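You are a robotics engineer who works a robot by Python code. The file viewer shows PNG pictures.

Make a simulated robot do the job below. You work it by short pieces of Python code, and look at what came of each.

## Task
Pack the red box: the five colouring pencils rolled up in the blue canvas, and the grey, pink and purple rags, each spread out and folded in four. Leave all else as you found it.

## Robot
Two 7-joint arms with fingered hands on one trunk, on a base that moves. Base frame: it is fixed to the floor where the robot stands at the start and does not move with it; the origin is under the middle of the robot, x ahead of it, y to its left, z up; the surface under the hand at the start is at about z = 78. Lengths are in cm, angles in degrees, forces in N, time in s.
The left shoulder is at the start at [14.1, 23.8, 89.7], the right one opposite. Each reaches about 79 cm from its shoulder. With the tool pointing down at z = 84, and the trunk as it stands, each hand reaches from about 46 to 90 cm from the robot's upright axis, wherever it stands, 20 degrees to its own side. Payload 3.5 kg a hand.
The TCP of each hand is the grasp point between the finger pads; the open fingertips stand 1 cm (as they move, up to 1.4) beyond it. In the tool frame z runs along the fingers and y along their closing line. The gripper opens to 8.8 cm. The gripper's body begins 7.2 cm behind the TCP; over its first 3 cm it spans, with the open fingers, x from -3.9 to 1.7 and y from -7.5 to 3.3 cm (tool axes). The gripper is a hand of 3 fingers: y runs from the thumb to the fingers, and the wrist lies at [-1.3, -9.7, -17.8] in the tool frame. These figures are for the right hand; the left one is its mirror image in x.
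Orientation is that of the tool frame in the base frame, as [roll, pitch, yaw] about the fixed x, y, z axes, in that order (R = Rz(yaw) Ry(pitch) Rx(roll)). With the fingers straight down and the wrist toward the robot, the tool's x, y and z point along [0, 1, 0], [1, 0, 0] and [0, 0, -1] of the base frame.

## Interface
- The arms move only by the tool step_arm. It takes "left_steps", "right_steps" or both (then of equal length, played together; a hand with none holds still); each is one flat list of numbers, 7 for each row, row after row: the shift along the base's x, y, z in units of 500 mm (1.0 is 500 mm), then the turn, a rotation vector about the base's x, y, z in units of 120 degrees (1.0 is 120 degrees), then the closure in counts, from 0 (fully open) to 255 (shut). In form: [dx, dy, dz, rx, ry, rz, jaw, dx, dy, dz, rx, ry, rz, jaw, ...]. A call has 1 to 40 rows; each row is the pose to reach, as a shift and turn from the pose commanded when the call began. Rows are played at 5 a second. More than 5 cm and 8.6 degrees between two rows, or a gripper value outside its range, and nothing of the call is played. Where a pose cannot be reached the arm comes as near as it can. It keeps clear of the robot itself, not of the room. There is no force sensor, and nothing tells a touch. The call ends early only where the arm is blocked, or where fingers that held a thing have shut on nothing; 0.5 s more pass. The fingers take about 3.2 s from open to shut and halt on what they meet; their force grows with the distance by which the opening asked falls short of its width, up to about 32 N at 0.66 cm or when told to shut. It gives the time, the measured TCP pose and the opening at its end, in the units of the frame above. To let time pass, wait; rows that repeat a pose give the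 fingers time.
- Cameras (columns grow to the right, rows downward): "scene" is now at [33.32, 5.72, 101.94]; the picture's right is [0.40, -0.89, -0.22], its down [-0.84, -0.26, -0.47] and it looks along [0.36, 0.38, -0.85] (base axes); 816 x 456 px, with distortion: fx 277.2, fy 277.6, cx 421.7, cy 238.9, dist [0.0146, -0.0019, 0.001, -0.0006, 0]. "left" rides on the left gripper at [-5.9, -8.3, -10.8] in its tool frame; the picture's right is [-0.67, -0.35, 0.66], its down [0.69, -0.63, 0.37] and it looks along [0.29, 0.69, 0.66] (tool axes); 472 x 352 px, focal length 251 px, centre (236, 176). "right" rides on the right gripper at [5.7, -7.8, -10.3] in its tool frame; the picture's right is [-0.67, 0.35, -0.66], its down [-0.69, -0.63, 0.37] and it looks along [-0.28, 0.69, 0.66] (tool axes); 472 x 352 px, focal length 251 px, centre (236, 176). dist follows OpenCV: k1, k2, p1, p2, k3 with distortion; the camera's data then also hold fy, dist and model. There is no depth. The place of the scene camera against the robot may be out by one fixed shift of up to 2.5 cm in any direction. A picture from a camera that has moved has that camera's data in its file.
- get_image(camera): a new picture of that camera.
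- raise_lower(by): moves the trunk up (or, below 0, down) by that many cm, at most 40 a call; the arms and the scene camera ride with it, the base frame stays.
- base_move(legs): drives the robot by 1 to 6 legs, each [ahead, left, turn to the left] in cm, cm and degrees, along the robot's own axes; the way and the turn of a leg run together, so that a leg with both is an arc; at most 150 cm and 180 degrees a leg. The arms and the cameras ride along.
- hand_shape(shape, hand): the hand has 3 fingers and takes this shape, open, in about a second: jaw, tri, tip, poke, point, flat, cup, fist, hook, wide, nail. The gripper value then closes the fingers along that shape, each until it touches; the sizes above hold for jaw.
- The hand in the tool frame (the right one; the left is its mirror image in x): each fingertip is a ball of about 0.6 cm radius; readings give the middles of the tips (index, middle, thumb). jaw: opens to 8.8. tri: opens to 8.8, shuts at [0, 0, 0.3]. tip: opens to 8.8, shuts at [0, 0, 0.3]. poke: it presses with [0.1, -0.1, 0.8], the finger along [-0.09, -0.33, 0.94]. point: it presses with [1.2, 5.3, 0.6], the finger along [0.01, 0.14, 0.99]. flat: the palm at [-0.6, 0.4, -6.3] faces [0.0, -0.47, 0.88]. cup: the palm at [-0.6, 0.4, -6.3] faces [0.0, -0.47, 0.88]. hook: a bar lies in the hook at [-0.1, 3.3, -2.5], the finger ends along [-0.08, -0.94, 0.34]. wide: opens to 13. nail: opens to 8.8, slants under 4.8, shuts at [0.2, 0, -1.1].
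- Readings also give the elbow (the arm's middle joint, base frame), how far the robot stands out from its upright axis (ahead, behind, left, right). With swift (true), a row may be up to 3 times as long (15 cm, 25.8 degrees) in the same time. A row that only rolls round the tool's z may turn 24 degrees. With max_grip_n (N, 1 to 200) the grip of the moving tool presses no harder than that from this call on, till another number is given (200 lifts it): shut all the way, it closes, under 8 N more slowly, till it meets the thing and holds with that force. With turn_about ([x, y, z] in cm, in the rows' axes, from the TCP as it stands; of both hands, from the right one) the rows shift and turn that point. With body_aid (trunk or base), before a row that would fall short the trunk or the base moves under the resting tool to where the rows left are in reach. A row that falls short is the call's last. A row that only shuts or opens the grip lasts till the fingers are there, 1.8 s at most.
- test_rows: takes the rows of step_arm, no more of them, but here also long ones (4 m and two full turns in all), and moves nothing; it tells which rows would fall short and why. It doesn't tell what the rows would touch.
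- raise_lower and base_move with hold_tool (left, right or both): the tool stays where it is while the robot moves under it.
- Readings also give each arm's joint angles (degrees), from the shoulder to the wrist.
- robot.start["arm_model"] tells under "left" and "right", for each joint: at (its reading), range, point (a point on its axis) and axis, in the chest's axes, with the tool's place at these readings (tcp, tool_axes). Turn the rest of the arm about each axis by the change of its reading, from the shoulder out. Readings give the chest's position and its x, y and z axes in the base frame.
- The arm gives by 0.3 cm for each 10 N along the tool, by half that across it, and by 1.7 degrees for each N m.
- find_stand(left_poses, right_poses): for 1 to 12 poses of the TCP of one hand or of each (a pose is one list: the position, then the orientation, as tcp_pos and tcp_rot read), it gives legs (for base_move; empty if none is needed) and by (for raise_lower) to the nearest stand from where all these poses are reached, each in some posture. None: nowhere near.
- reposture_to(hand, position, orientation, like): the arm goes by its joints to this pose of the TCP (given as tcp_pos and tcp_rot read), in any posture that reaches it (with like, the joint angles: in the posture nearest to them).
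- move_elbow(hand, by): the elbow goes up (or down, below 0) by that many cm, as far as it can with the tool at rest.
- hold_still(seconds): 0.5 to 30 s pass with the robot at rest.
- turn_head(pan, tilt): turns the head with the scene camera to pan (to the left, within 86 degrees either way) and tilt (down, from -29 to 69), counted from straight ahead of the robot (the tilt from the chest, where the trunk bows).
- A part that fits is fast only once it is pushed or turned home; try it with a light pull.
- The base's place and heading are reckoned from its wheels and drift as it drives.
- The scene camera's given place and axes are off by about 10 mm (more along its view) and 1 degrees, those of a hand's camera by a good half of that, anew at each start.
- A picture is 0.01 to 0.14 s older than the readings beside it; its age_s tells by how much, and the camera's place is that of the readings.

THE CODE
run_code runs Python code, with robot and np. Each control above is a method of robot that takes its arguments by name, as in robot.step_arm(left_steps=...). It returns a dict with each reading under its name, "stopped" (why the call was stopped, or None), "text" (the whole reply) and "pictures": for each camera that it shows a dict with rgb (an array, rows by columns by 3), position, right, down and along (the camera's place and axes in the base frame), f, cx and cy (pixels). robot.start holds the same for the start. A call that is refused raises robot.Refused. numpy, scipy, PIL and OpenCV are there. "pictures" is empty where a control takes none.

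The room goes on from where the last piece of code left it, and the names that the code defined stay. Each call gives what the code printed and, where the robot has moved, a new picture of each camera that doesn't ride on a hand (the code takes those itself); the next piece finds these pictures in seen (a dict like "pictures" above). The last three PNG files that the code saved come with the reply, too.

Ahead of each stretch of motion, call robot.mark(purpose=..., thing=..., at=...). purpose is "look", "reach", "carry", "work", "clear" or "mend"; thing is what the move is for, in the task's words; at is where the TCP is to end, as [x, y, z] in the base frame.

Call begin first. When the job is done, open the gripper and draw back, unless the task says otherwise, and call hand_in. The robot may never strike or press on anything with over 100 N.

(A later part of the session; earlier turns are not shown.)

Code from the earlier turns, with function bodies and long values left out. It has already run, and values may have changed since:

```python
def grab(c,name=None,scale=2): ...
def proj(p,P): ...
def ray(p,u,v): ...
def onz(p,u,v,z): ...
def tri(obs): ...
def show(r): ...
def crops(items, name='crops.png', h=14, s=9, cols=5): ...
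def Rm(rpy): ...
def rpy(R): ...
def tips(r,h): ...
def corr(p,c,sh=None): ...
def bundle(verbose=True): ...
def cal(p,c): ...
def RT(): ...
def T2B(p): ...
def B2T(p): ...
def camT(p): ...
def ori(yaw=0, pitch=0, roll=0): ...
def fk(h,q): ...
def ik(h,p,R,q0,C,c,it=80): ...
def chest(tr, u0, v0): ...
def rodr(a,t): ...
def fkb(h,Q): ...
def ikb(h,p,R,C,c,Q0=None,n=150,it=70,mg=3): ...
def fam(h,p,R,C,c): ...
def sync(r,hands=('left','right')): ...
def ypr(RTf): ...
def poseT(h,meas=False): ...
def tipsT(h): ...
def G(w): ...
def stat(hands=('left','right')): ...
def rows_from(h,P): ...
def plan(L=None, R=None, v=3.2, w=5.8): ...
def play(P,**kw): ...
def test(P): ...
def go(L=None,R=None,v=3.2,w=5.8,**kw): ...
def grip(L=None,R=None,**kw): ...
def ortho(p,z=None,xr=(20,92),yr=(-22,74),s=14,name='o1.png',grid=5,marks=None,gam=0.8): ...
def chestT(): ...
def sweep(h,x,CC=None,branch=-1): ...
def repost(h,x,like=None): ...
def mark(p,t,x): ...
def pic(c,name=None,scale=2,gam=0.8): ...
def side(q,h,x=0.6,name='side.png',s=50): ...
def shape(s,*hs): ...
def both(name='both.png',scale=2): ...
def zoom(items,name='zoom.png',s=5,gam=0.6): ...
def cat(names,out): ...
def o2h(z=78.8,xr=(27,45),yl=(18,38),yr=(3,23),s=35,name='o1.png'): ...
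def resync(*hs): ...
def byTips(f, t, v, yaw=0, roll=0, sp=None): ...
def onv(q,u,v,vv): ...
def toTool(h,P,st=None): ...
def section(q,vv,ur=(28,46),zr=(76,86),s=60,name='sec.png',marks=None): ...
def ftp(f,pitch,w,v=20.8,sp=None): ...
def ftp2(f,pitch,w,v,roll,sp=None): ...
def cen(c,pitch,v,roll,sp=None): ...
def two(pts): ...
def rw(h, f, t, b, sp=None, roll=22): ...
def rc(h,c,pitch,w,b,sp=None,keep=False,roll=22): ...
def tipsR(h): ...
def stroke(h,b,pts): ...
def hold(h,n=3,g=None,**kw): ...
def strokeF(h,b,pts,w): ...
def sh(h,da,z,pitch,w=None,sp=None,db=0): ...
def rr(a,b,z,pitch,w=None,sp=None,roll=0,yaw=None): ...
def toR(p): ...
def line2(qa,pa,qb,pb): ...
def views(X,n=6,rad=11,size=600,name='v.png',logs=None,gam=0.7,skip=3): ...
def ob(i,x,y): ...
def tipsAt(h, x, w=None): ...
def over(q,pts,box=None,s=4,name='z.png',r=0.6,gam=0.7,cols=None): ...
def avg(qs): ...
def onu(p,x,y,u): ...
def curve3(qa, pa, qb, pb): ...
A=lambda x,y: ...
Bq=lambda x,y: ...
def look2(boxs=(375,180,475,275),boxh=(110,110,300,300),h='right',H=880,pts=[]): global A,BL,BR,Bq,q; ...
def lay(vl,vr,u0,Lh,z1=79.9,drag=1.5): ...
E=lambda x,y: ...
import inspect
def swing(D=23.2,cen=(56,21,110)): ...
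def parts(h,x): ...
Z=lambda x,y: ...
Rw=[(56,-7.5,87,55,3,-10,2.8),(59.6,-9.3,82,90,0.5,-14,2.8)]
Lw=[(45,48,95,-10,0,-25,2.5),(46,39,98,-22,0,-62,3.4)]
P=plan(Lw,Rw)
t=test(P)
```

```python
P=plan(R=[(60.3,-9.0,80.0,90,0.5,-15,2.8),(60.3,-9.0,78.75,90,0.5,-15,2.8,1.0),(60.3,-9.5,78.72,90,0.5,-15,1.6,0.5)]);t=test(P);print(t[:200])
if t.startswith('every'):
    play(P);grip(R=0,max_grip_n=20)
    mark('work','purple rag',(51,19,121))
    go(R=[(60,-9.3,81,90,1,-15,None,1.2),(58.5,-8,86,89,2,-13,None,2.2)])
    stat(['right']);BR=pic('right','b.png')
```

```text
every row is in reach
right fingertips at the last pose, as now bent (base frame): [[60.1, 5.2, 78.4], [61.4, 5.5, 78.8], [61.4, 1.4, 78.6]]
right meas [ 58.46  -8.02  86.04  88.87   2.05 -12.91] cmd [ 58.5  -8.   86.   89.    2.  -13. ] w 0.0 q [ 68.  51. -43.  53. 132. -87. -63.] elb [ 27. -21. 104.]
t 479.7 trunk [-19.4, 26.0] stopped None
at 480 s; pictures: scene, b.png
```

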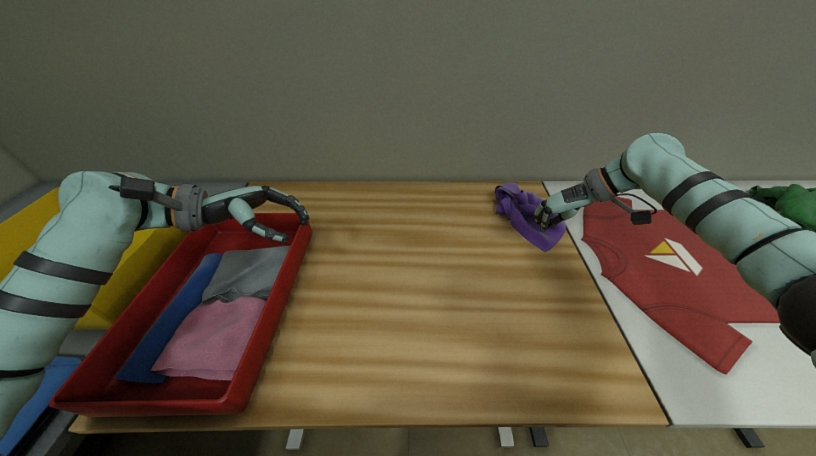

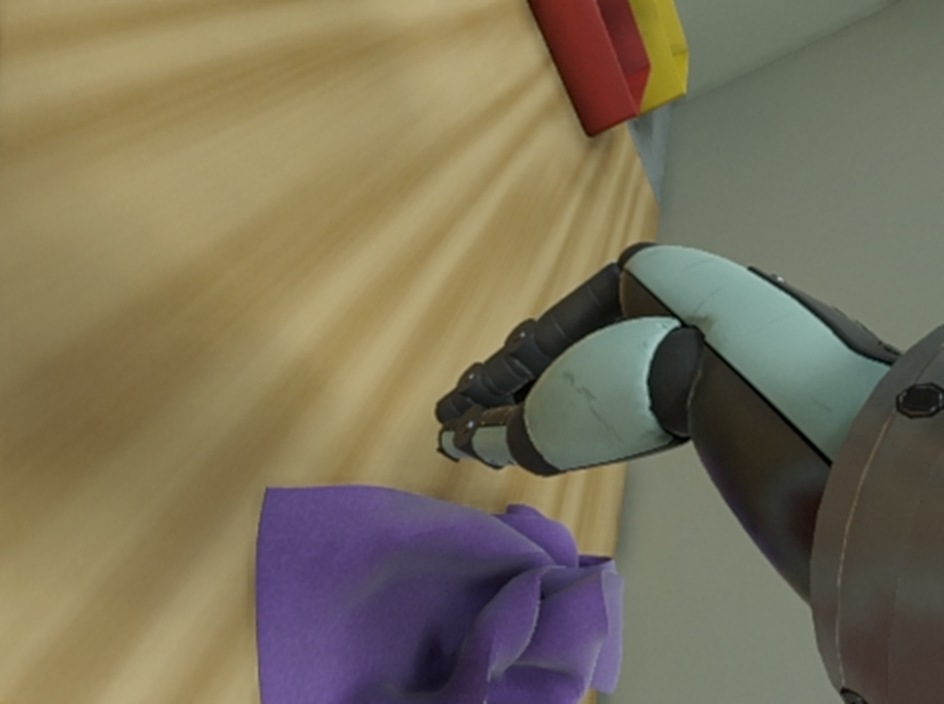

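```python
q=pic('scene');ortho(BR,z=78.3,xr=(53,72),yr=(-20,-2),s=45,name='o1.png');ortho(q,z=78.3,xr=(53,72),yr=(-20,-2),s=45,name='o2.png');cat(['o1.png','o2.png'],'o3.png')
zoom([(BR,(110,220,320,352))],'z.png',s=7)
```

```text
at 482 s; pictures: o3.png, z.png
```

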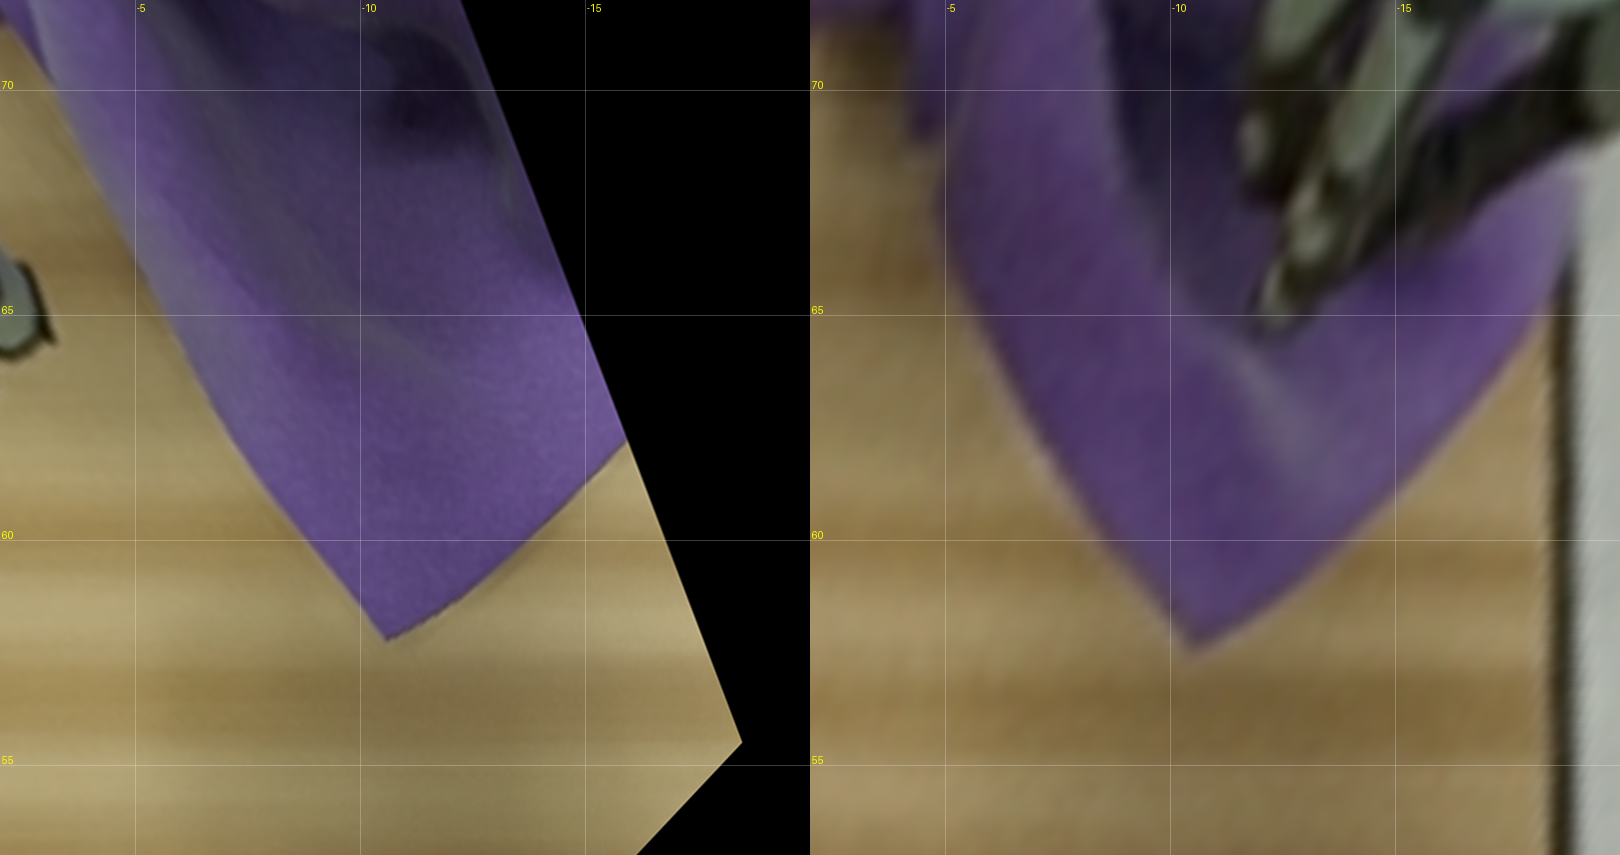

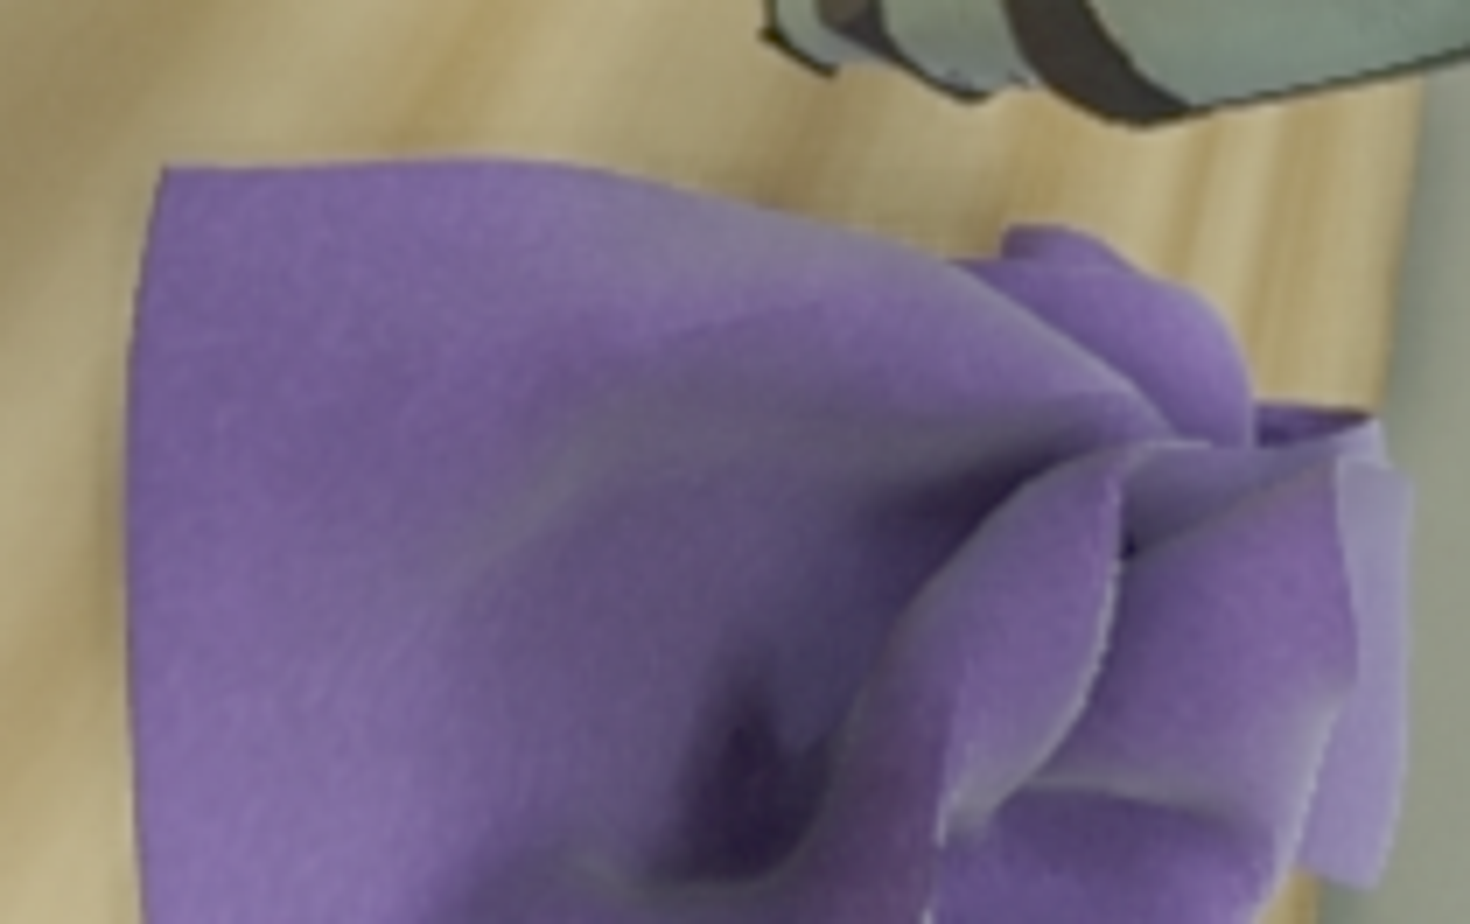

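```python
P=plan(R=[(60.5,-9.7,81,91,3.5,-16,3.0,2.0),(60.7,-9.75,78.6,91,3.5,-16,3.0,1.0)]);t=test(P);print(t[:200])
if t.startswith('every'):
    mark('mend','purple rag',(60.7,-9.75,78.6));play(P)
    stat(['right']);print(tipsT('right'));BR=pic('right','b.png');zoom([(BR,(150,150,300,300))],'z.png',s=7)
```

```text
every row is in reach
right fingertips at the last pose, as now bent (base frame): [[60.9, 3.4, 78.1], [62.4, 3.6, 78.7], [61.6, 2.8, 78.5]]
right meas [ 60.66  -9.78  79.07  90.98   3.36 -16.23] cmd [ 60.7   -9.75  78.6   91.     3.5  -16.  ] w 3.04 q [ 74.  35. -41.  12. 134. -90. -91.] elb [ 30. -13. 104.]
t 484.0 trunk [-19.4, 26.0] stopped None
[[ 60.21  -7.73  78.75]
 [ 61.56  -7.72  79.13]
 [ 60.95 -11.99  78.87]]
at 484 s; pictures: scene, b.png, z.png
```

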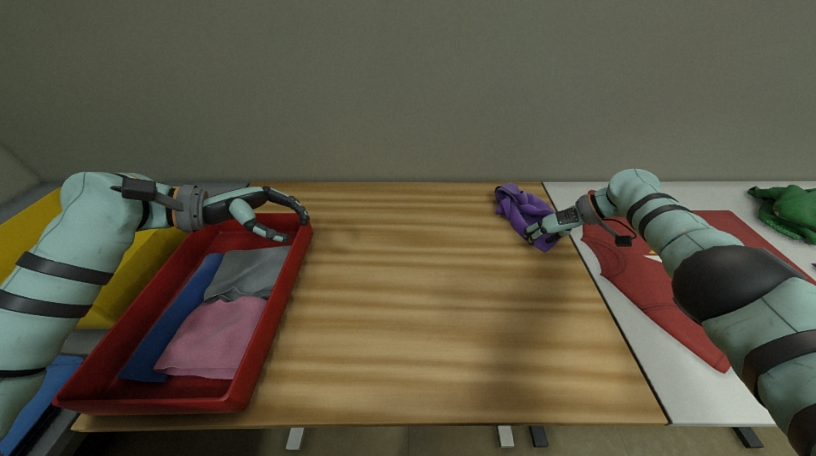

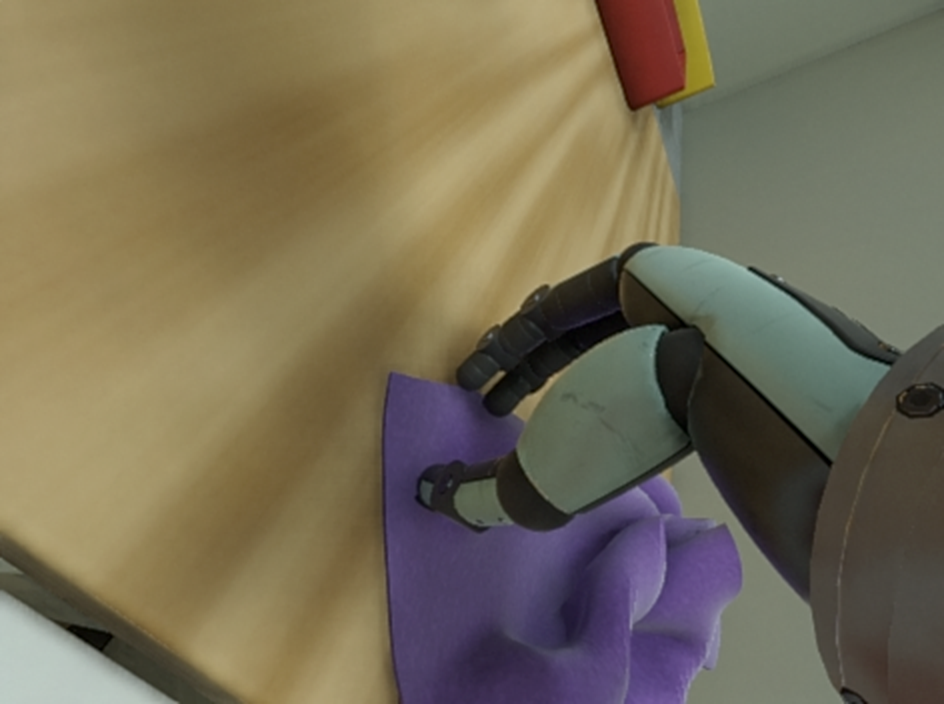

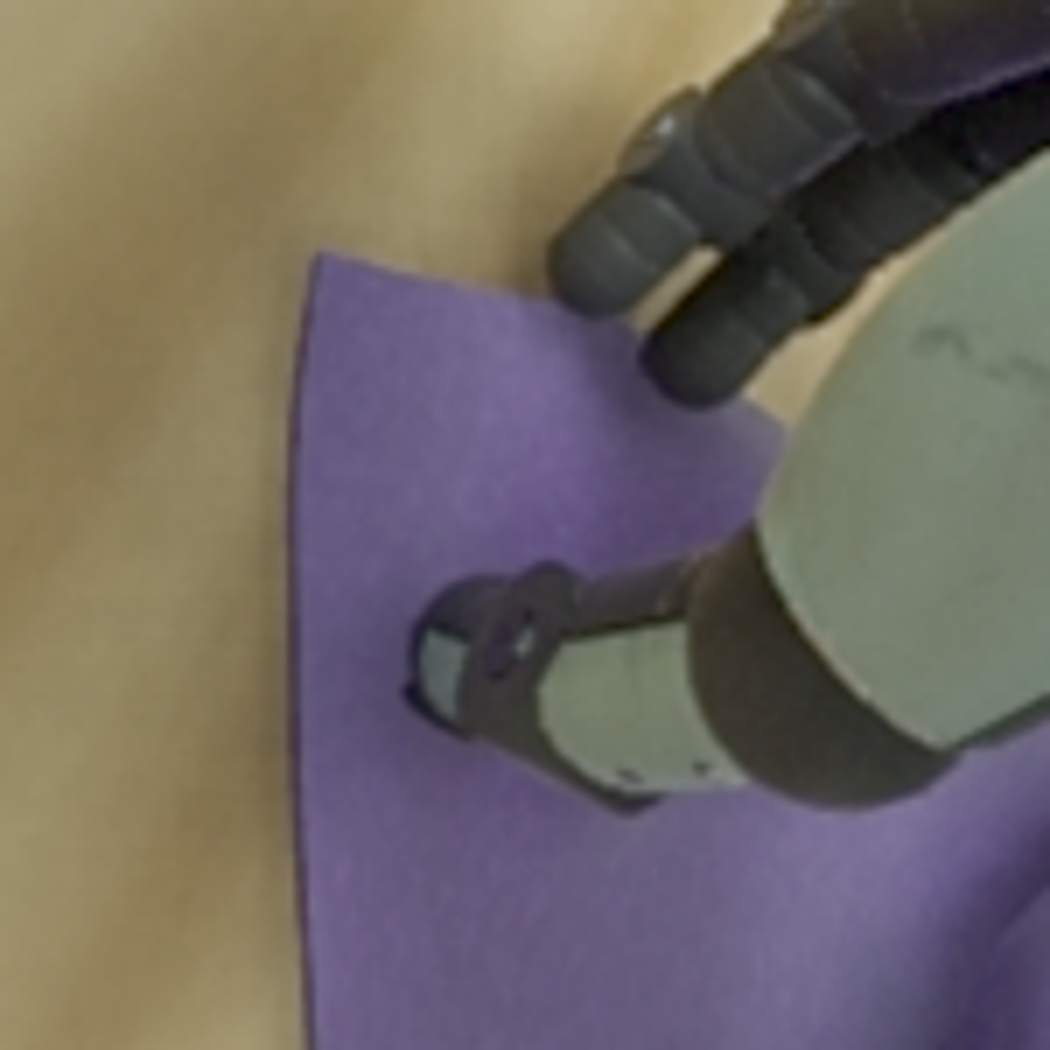

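```python
P=plan(R=[(60.6,-9.9,78.58,90,6,-17,2.3,0.3),(60.6,-10.1,78.52,90,9,-17,1.5,0.3)]);t=test(P);print(t[:200])
if t.startswith('every'):
    play(P);stat(['right']);print(tipsT('right'));BR=pic('right','b.png');zoom([(BR,(150,150,300,300))],'z.png',s=7)
```

```text
right hand would fall short: row 3 (row 3: the arm is stretched; short by 0.3 cm and 2.0 degrees; the last pose is in reach with the trunk moved by -10.0 cm; with body_aid the robot looks for a place
at 484 s; pictures: scene
```

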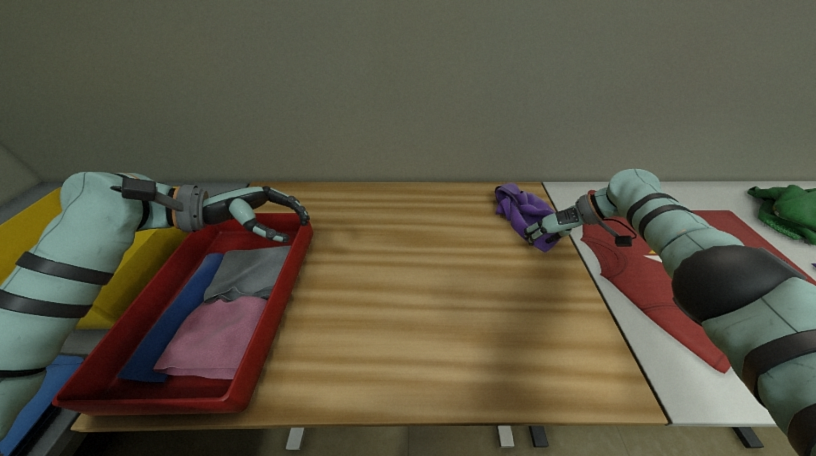

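```python
P=plan(R=[(60.6,-9.9,78.58,87,6,-17,2.3,0.3),(60.55,-10.1,78.52,84,9,-17,1.5,0.3)]);t=test(P);print(t[:200])
if t.startswith('every'):
    play(P);stat(['right']);print(tipsT('right'));BR=pic('right','b.png');zoom([(BR,(150,150,300,300))],'z.png',s=7)
```

```text
every row is in reach
right fingertips at the last pose, as now bent (base frame): [[60.7, 4.8, 78.5], [62.0, 4.9, 78.9], [61.8, 0.7, 78.1]]
right meas [ 60.61 -10.12  78.82  84.14   9.28 -17.13] cmd [ 60.55 -10.1   78.52  84.     9.   -17.  ] w 1.21 q [ 65.  42. -39.  31. 136. -81. -85.] elb [ 27. -17. 101.]
t 485.2 trunk [-19.4, 26.0] stopped None
[[ 60.3   -9.17  78.66]
 [ 61.57  -9.49  79.13]
 [ 60.56 -10.41  78.95]]
at 485 s; pictures: scene, b.png, z.png
```

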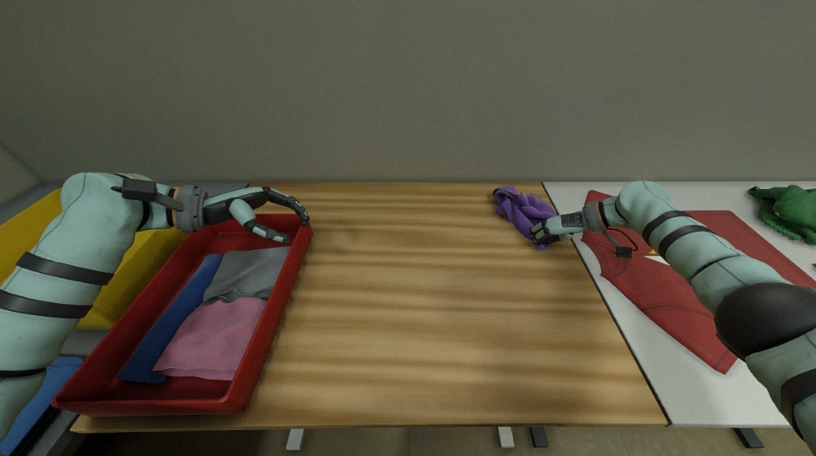

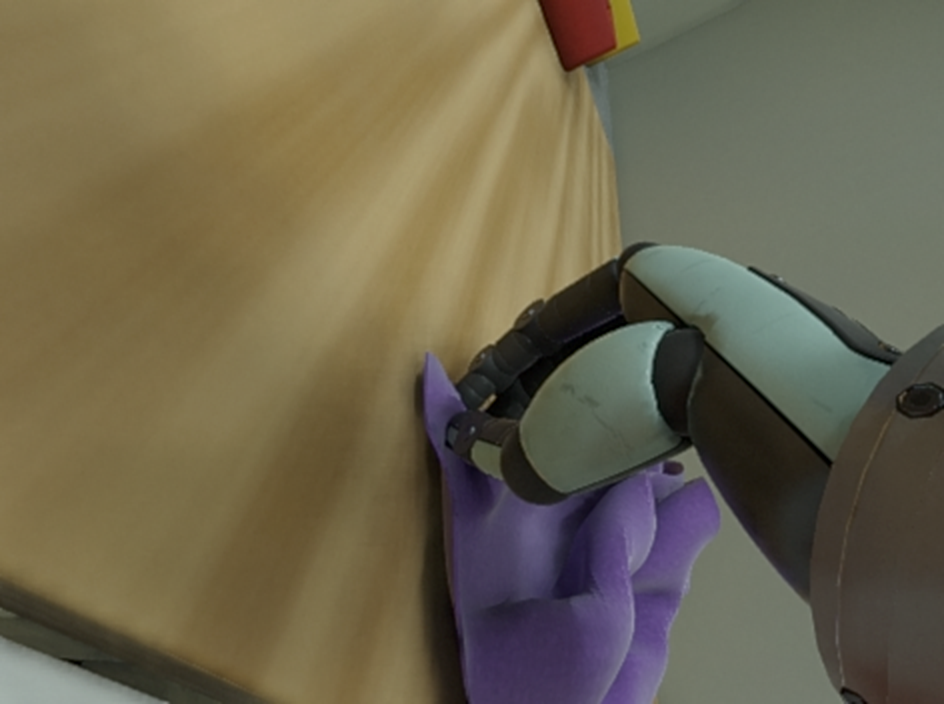

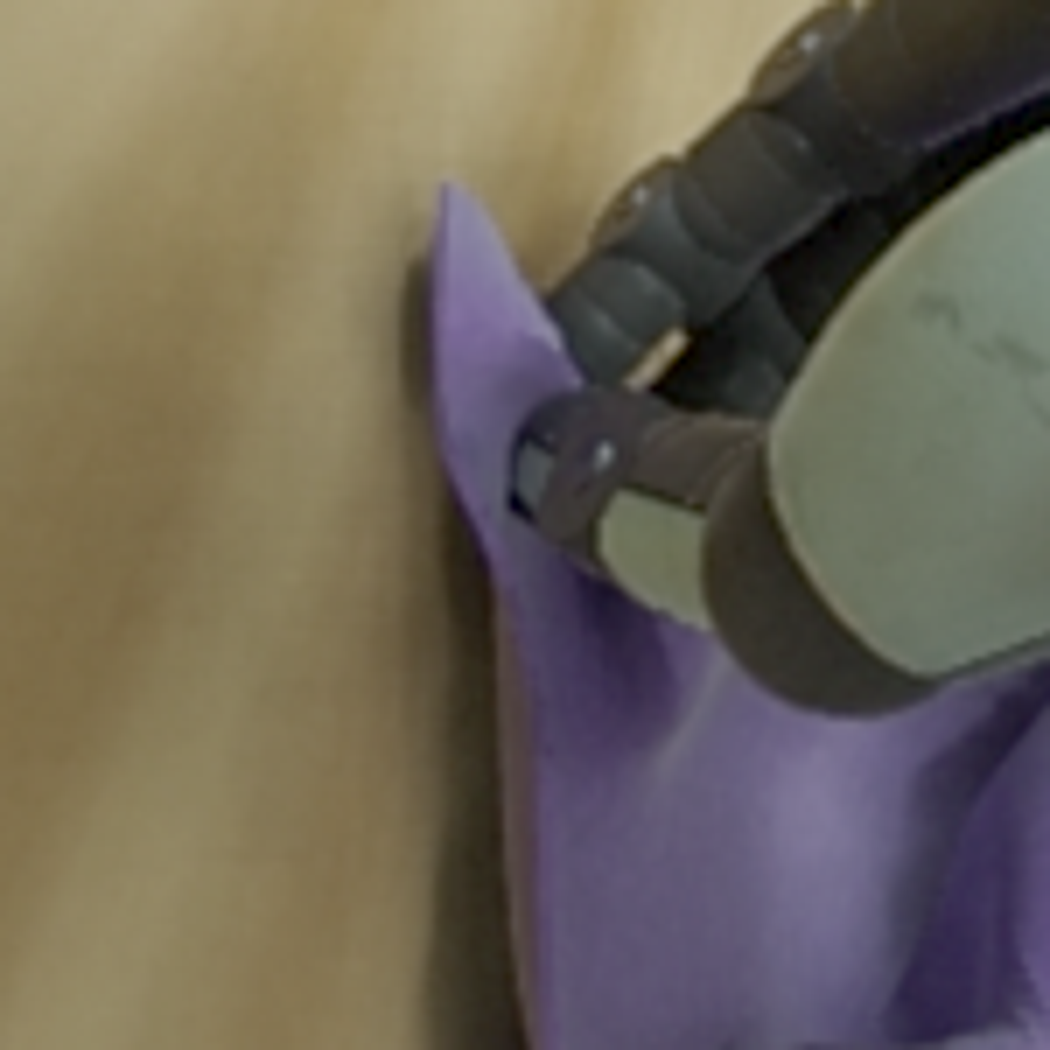

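```python
grip(R=0,max_grip_n=20)
mark('work','purple rag',(51,19,121))
go(R=[(60.3,-9.9,81,84,9,-17,None,1.2),(59,-7.5,87,84,9,-14,None,2.2)])
stat(['right']);BR=pic('right','b.png')
```

```text
right meas [ 58.97  -7.54  87.14  83.83   8.82 -14.27] cmd [ 59.   -7.5  87.   84.    9.  -14. ] w 0.2 q [ 66.  54. -43.  56. 136. -78. -64.] elb [ 26. -22. 104.]
t 488.2 trunk [-19.4, 26.0] stopped None
at 488 s; pictures: scene, b.png
```

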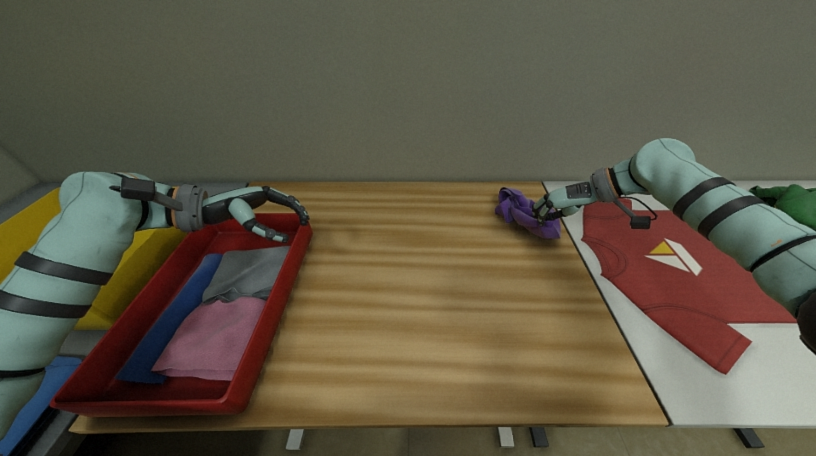

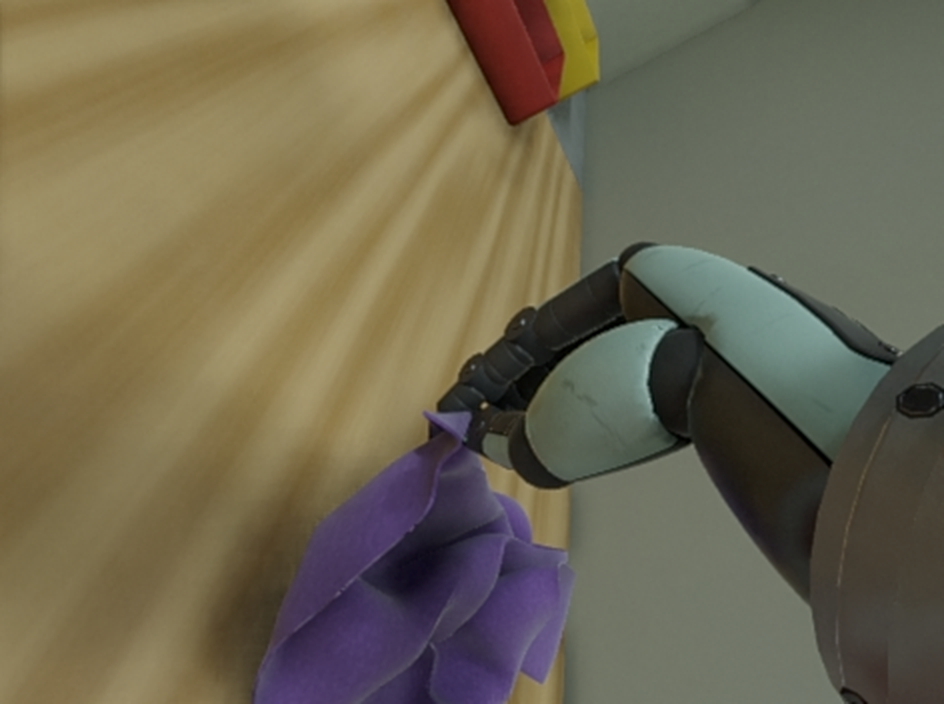

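```python
P=plan(R=[(57,0,100,84,10,-8,None,3.0),(53,12,115,85,12,-2,None,3.0),(51,19,121,85,12,0,None,2.0)]);t=test(P);print(t[:200])
if t.startswith('every'):
    play(P);stat();q=pic('scene','s.png');BL,BR=both('b.png')
```

```text
every row is in reach
right fingertips at the last pose, as now bent (base frame): [[45.2, 29.5, 120.9], [46.7, 30.1, 120.9], [46.3, 29.4, 121.2]]
left meas [ 46.    39.08  98.02 -21.7   -0.   -62.2 ] cmd [ 46.  39.  98. -22.  -0. -62.] w 3.2 q [ 37.  50.  -4.  96. 129. -82.  45.] elb [17. 64. 95.]
right meas [ 50.97  19.01 121.06  84.88  12.     0.1 ] cmd [ 51.  19. 121.  85.  12.  -0.] w 0.16 q [110.  40. -50.  58. 148. -97.  -5.] elb [ 31. -10. 122.]
t 492.8 trunk [-19.4, 26.0] stopped None
at 494 s; pictures: scene, s.png, b.png
```

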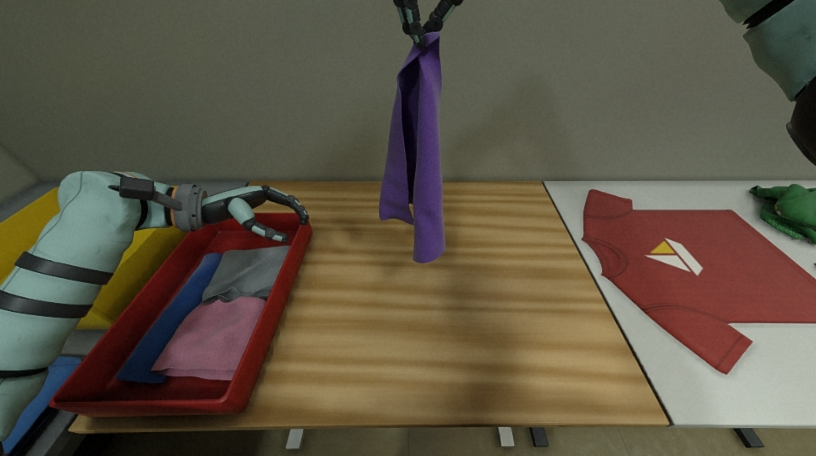

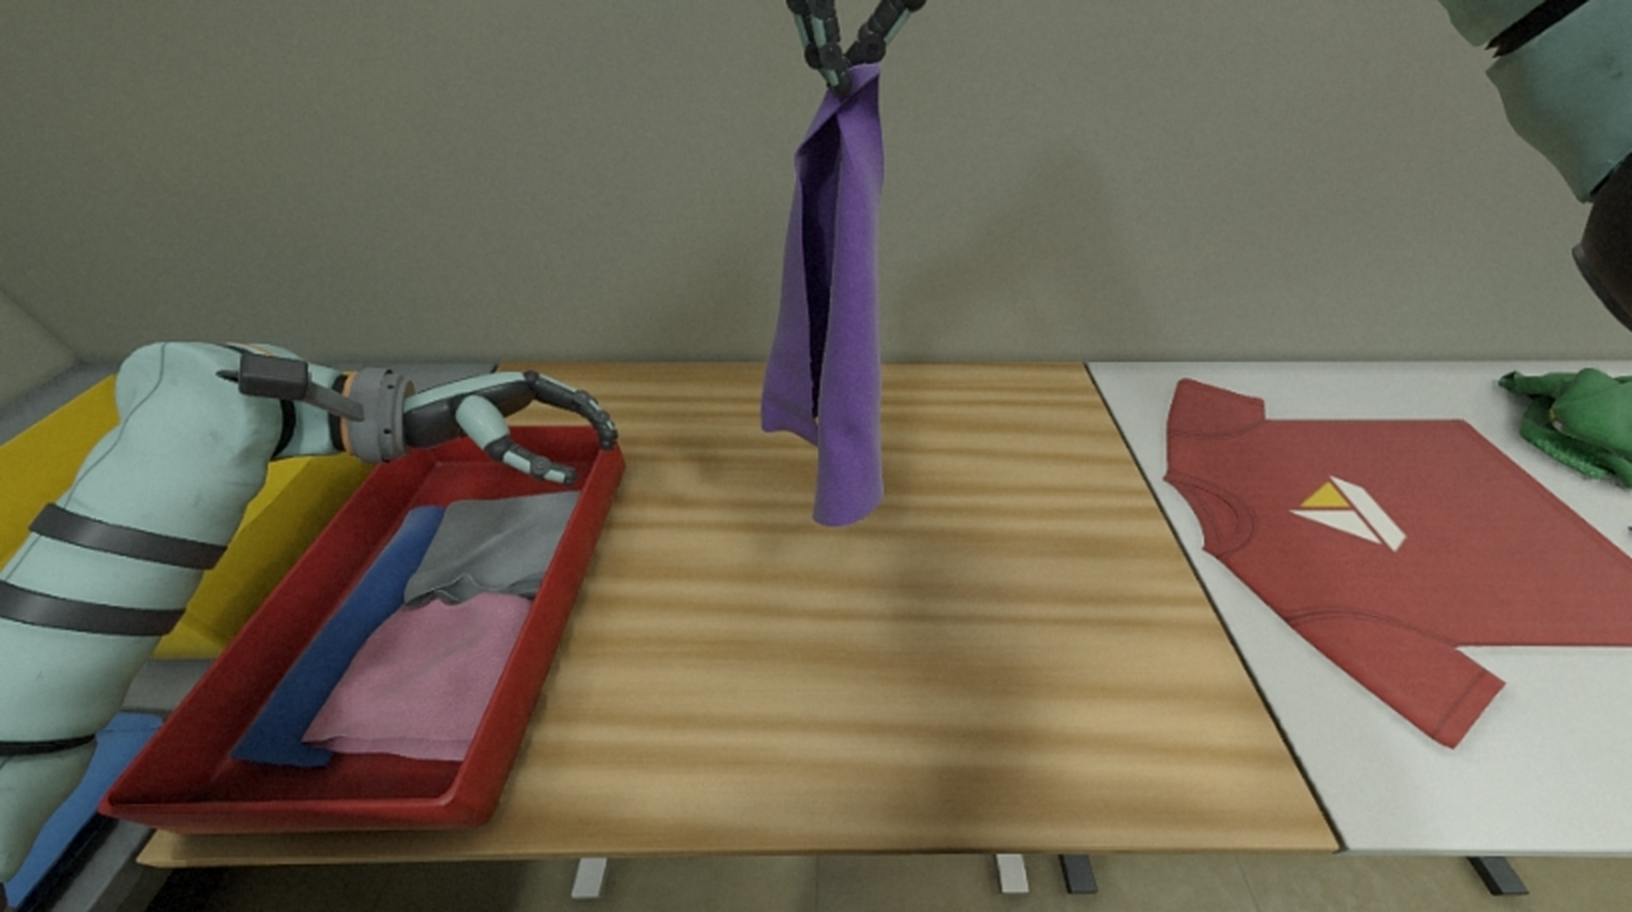

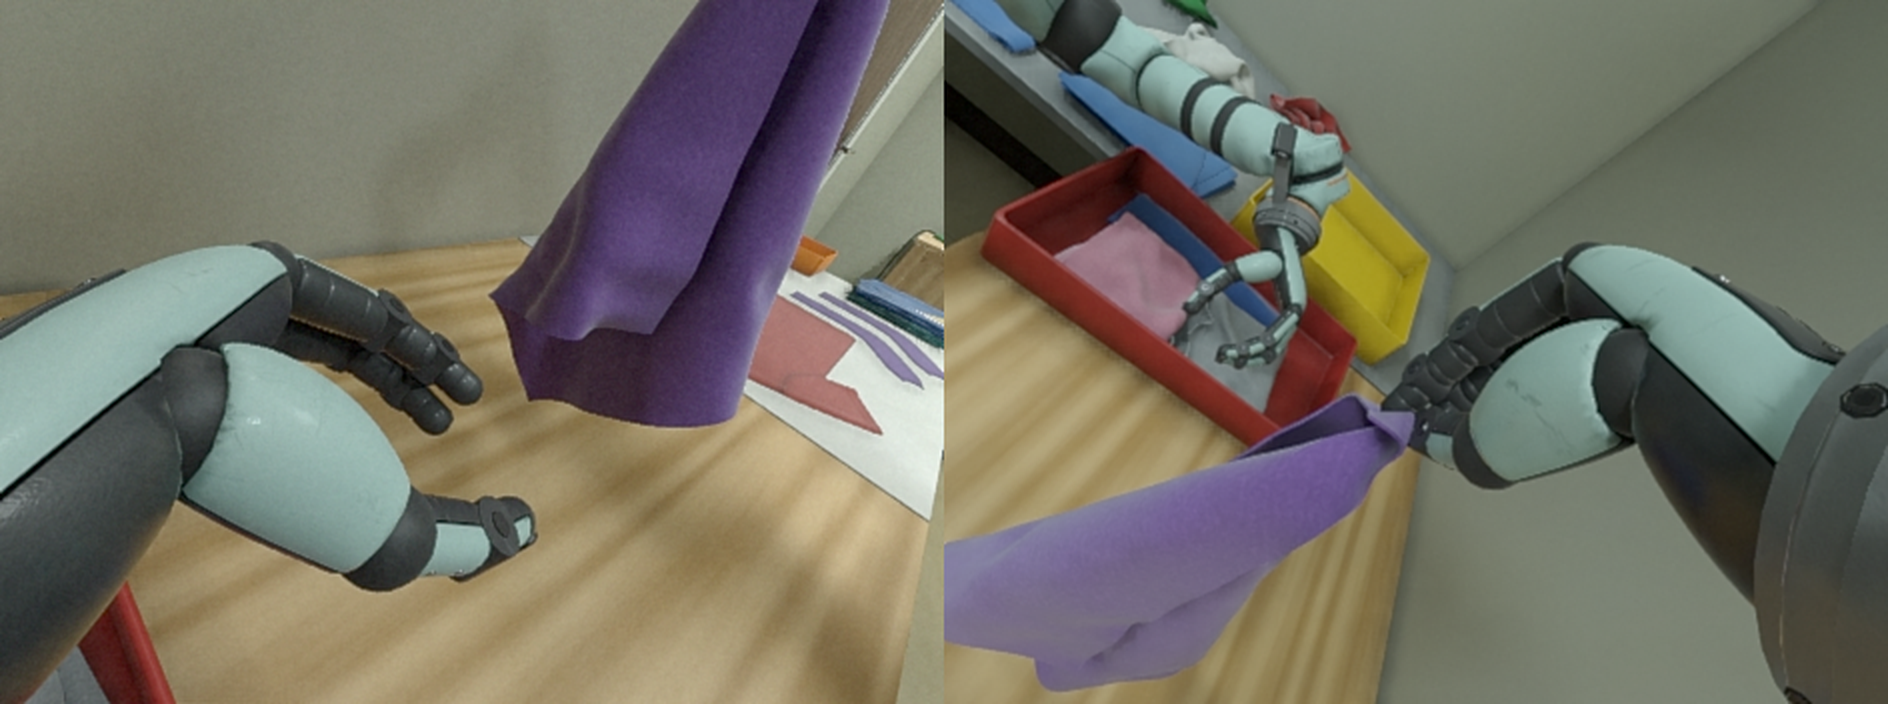

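```python
look2(boxs=(360,20,470,275),boxh=(230,0,460,230),h='left',H=1100)
zoom([(BR,(0,170,260,352))],'z2.png',s=6)
```

```text
(1574, 1100)
at 496 s; pictures: z.png, z2.png
```

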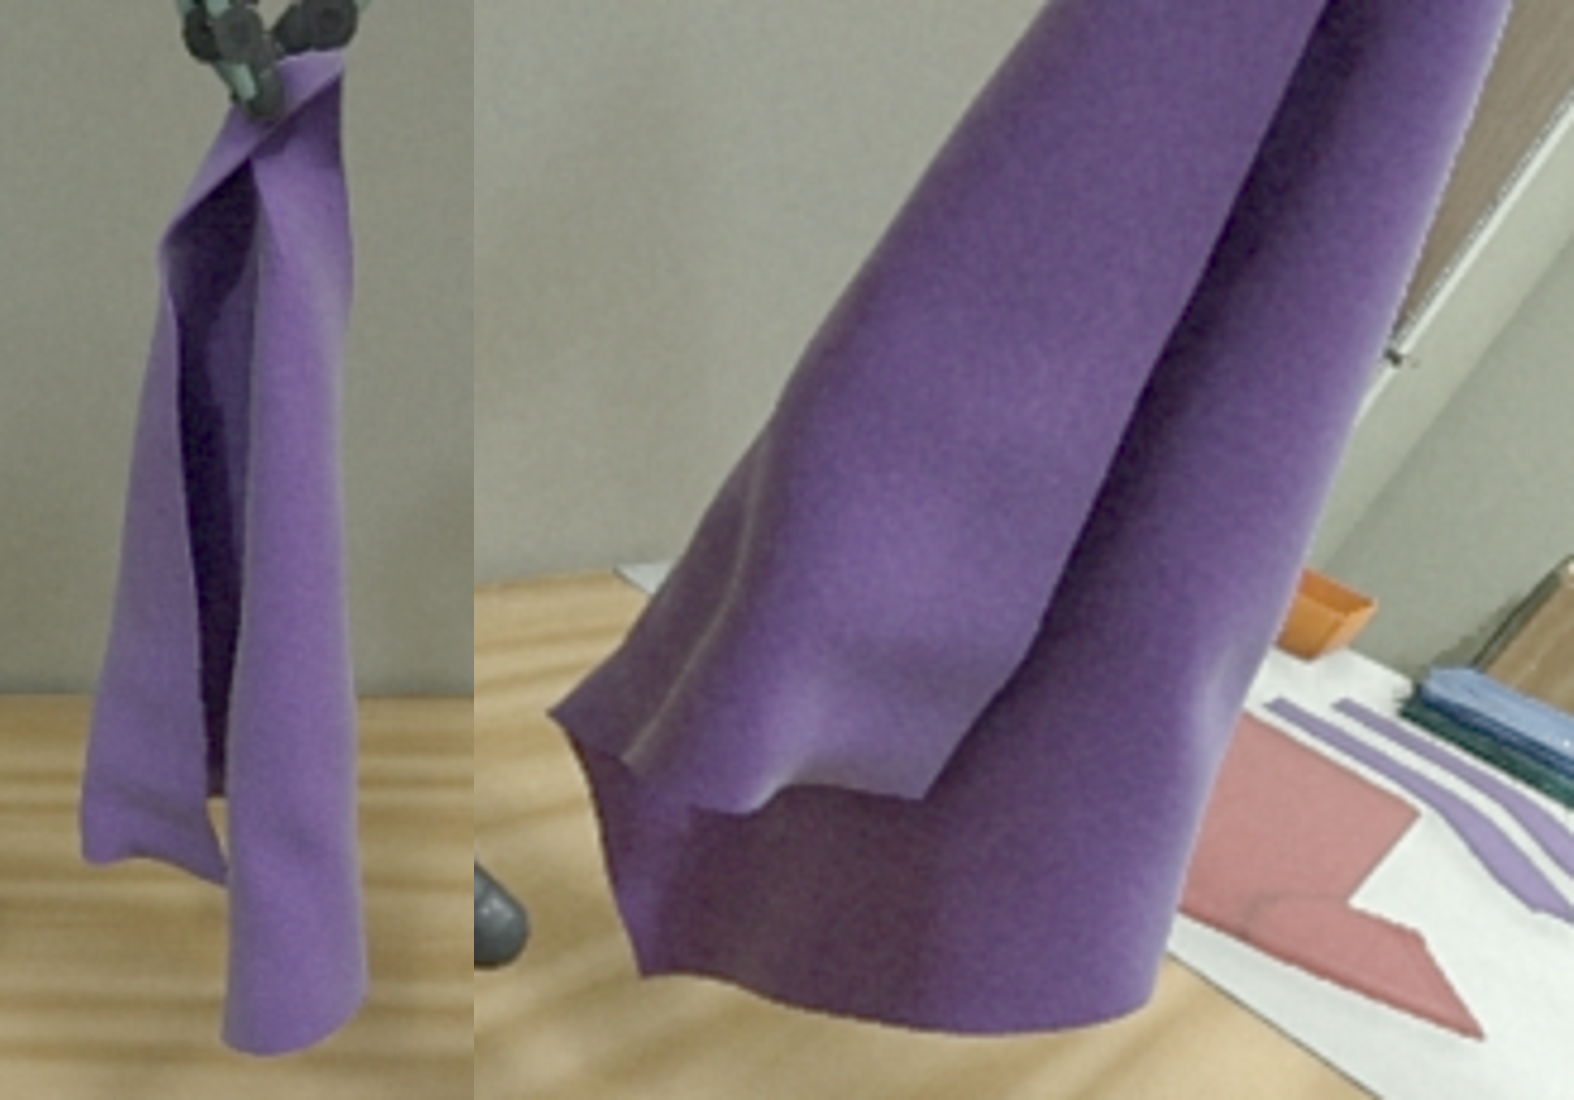

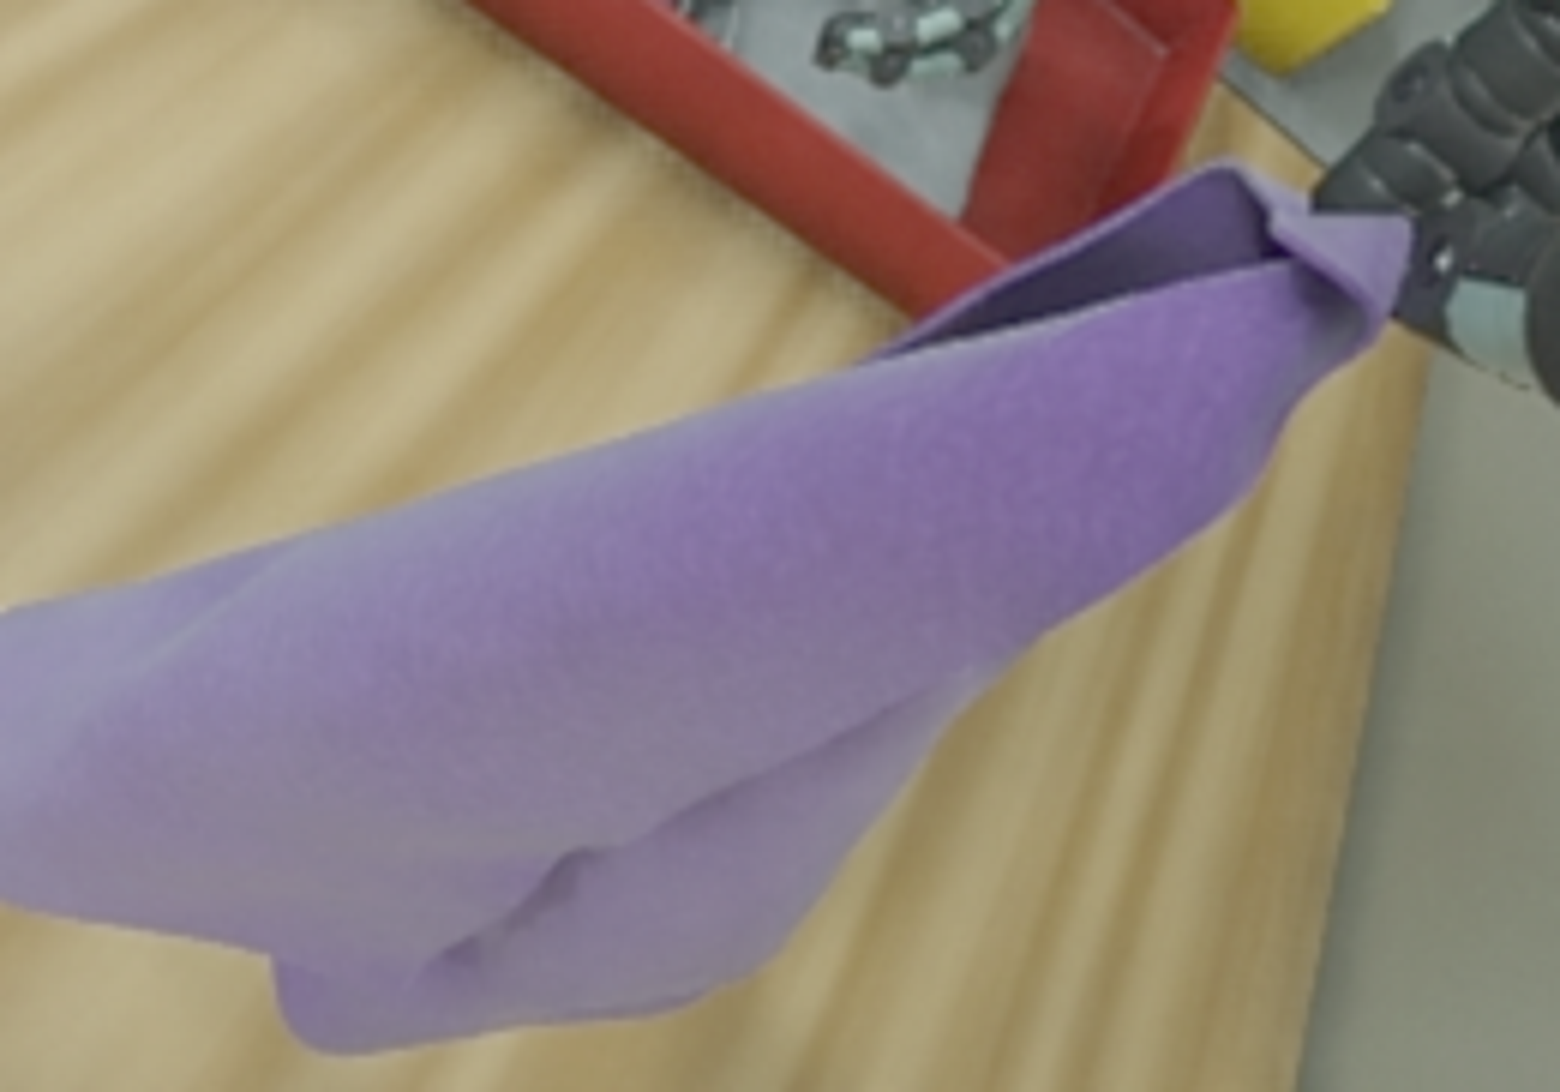

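```python
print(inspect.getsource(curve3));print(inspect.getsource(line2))
print('corner',tri([(q,*A(229,887)),(BL,*Bq(922,798))]))
print('flap left bend',tri([(q,*A(90,863)),(BL,*Bq(745,812))]))
edgeL=[Bq(*p) for p in [(922,798),(965,735),(1025,660),(1075,550),(1150,380),(1215,250),(1325,0)]]
print('edge',np.round(curve3(q,[A(*p) for p in [(218,840),(207,790),(200,700),(190,580),(182,450)]],BL,edgeL),1))
botL=[Bq(*p) for p in [(922,798),(860,790),(800,787),(770,800),(745,812),(700,807)]]
print('bottom',np.round(curve3(q,[A(*p) for p in [(200,875),(170,862),(135,853),(110,862)]],BL,botL),1))
print('tube bottom',tri([(q,*A(275,1053)),(BL,*Bq(1100,1022))]))
print('low corner?',[np.round(onu(BL,*Bq(642,975),u),1) for u in (52,54,56,58)],[np.round(onu(BL,*Bq(548,712),u),1) for u in (52,54,56,58)])
```

```text
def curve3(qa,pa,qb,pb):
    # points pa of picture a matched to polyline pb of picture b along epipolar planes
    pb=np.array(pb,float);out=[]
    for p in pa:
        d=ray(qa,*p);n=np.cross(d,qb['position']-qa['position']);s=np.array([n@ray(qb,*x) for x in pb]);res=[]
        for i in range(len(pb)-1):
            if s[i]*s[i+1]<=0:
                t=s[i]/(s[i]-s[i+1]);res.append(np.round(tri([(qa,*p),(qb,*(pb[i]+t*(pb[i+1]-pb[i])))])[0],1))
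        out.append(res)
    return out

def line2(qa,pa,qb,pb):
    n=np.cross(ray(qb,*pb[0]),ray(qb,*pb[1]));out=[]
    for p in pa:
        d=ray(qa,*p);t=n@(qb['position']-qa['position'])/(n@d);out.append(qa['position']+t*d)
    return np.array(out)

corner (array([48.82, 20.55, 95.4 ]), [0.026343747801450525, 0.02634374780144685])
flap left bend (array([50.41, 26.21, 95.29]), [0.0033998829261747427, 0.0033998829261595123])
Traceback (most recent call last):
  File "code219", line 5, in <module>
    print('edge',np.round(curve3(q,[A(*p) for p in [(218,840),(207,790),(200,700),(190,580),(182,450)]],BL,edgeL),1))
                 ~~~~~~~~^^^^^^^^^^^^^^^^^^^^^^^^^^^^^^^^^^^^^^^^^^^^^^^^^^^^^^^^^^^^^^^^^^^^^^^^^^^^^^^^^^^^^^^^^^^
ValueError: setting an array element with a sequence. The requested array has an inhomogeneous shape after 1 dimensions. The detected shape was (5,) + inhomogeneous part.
at 496 s; pictures: none, as the robot has not moved
```

```python
print('edge',curve3(q,[A(*p) for p in [(218,840),(207,790),(200,700),(190,580),(182,450)]],BL,edgeL))
botL=[Bq(*p) for p in [(922,798),(860,790),(800,787),(770,800),(745,812),(700,807)]]
print('bottom',curve3(q,[A(*p) for p in [(200,875),(170,862),(135,853),(110,862)]],BL,botL))
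print('tube bottom',tri([(q,*A(275,1053)),(BL,*Bq(1100,1022))]))
print('low corner?',[np.round(onu(BL,*Bq(642,975),u),1) for u in (52,54,56,58)],[np.round(onu(BL,*Bq(548,712),u),1) for u in (52,54,56,58)])
print('tube left silhouette',[np.round(onu(q,*A(229,880),u),1) for u in (47,48,49,50)])
print('tube near silhouette',[np.round(onv(BL,*Bq(1215,770),v),1) for v in (17,18,19,20)])
print(BL['position'],q['position'])
```

```text
edge [[array([48.5, 20.9, 98.2])], [array([ 48.3,  21.2, 100.7])], [array([ 48.8,  21.4, 104.3])], [array([ 49.2,  21.6, 108.6])], []]
bottom [[array([49.7, 21.7, 95.2]), array([52.1, 21.9, 93. ]), array([52.6, 21.9, 92.6])], [], [], [array([48.9, 25.2, 96.7]), array([50.4, 25.4, 95.3]), array([51.3, 25.5, 94.6])]]
tube bottom (array([42.69, 18.82, 92.43]), [0.10989985912568401, 0.10989985912568404])
low corner? [array([52. , 23.8, 87.7]), array([54. , 19.5, 84.1]), array([56. , 15.1, 80.5]), array([58. , 10.8, 76.8])] [array([52. , 32.5, 98.1]), array([54. , 29.7, 96.3]), array([56. , 26.8, 94.5]), array([58. , 24. , 92.7])]
tube left silhouette [array([47. , 20.5, 97.5]), array([48. , 20.5, 96.6]), array([49. , 20.5, 95.6]), array([50. , 20.6, 94.7])]
tube near silhouette [array([44.2, 17. , 98.6]), array([44.1, 18. , 98.9]), array([44. , 19. , 99.2]), array([43.9, 20. , 99.5])]
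[ 40.71  48.42 108.25] [ 14.34  19.61 128.11]
at 496 s; pictures: none, as the robot has not moved
```

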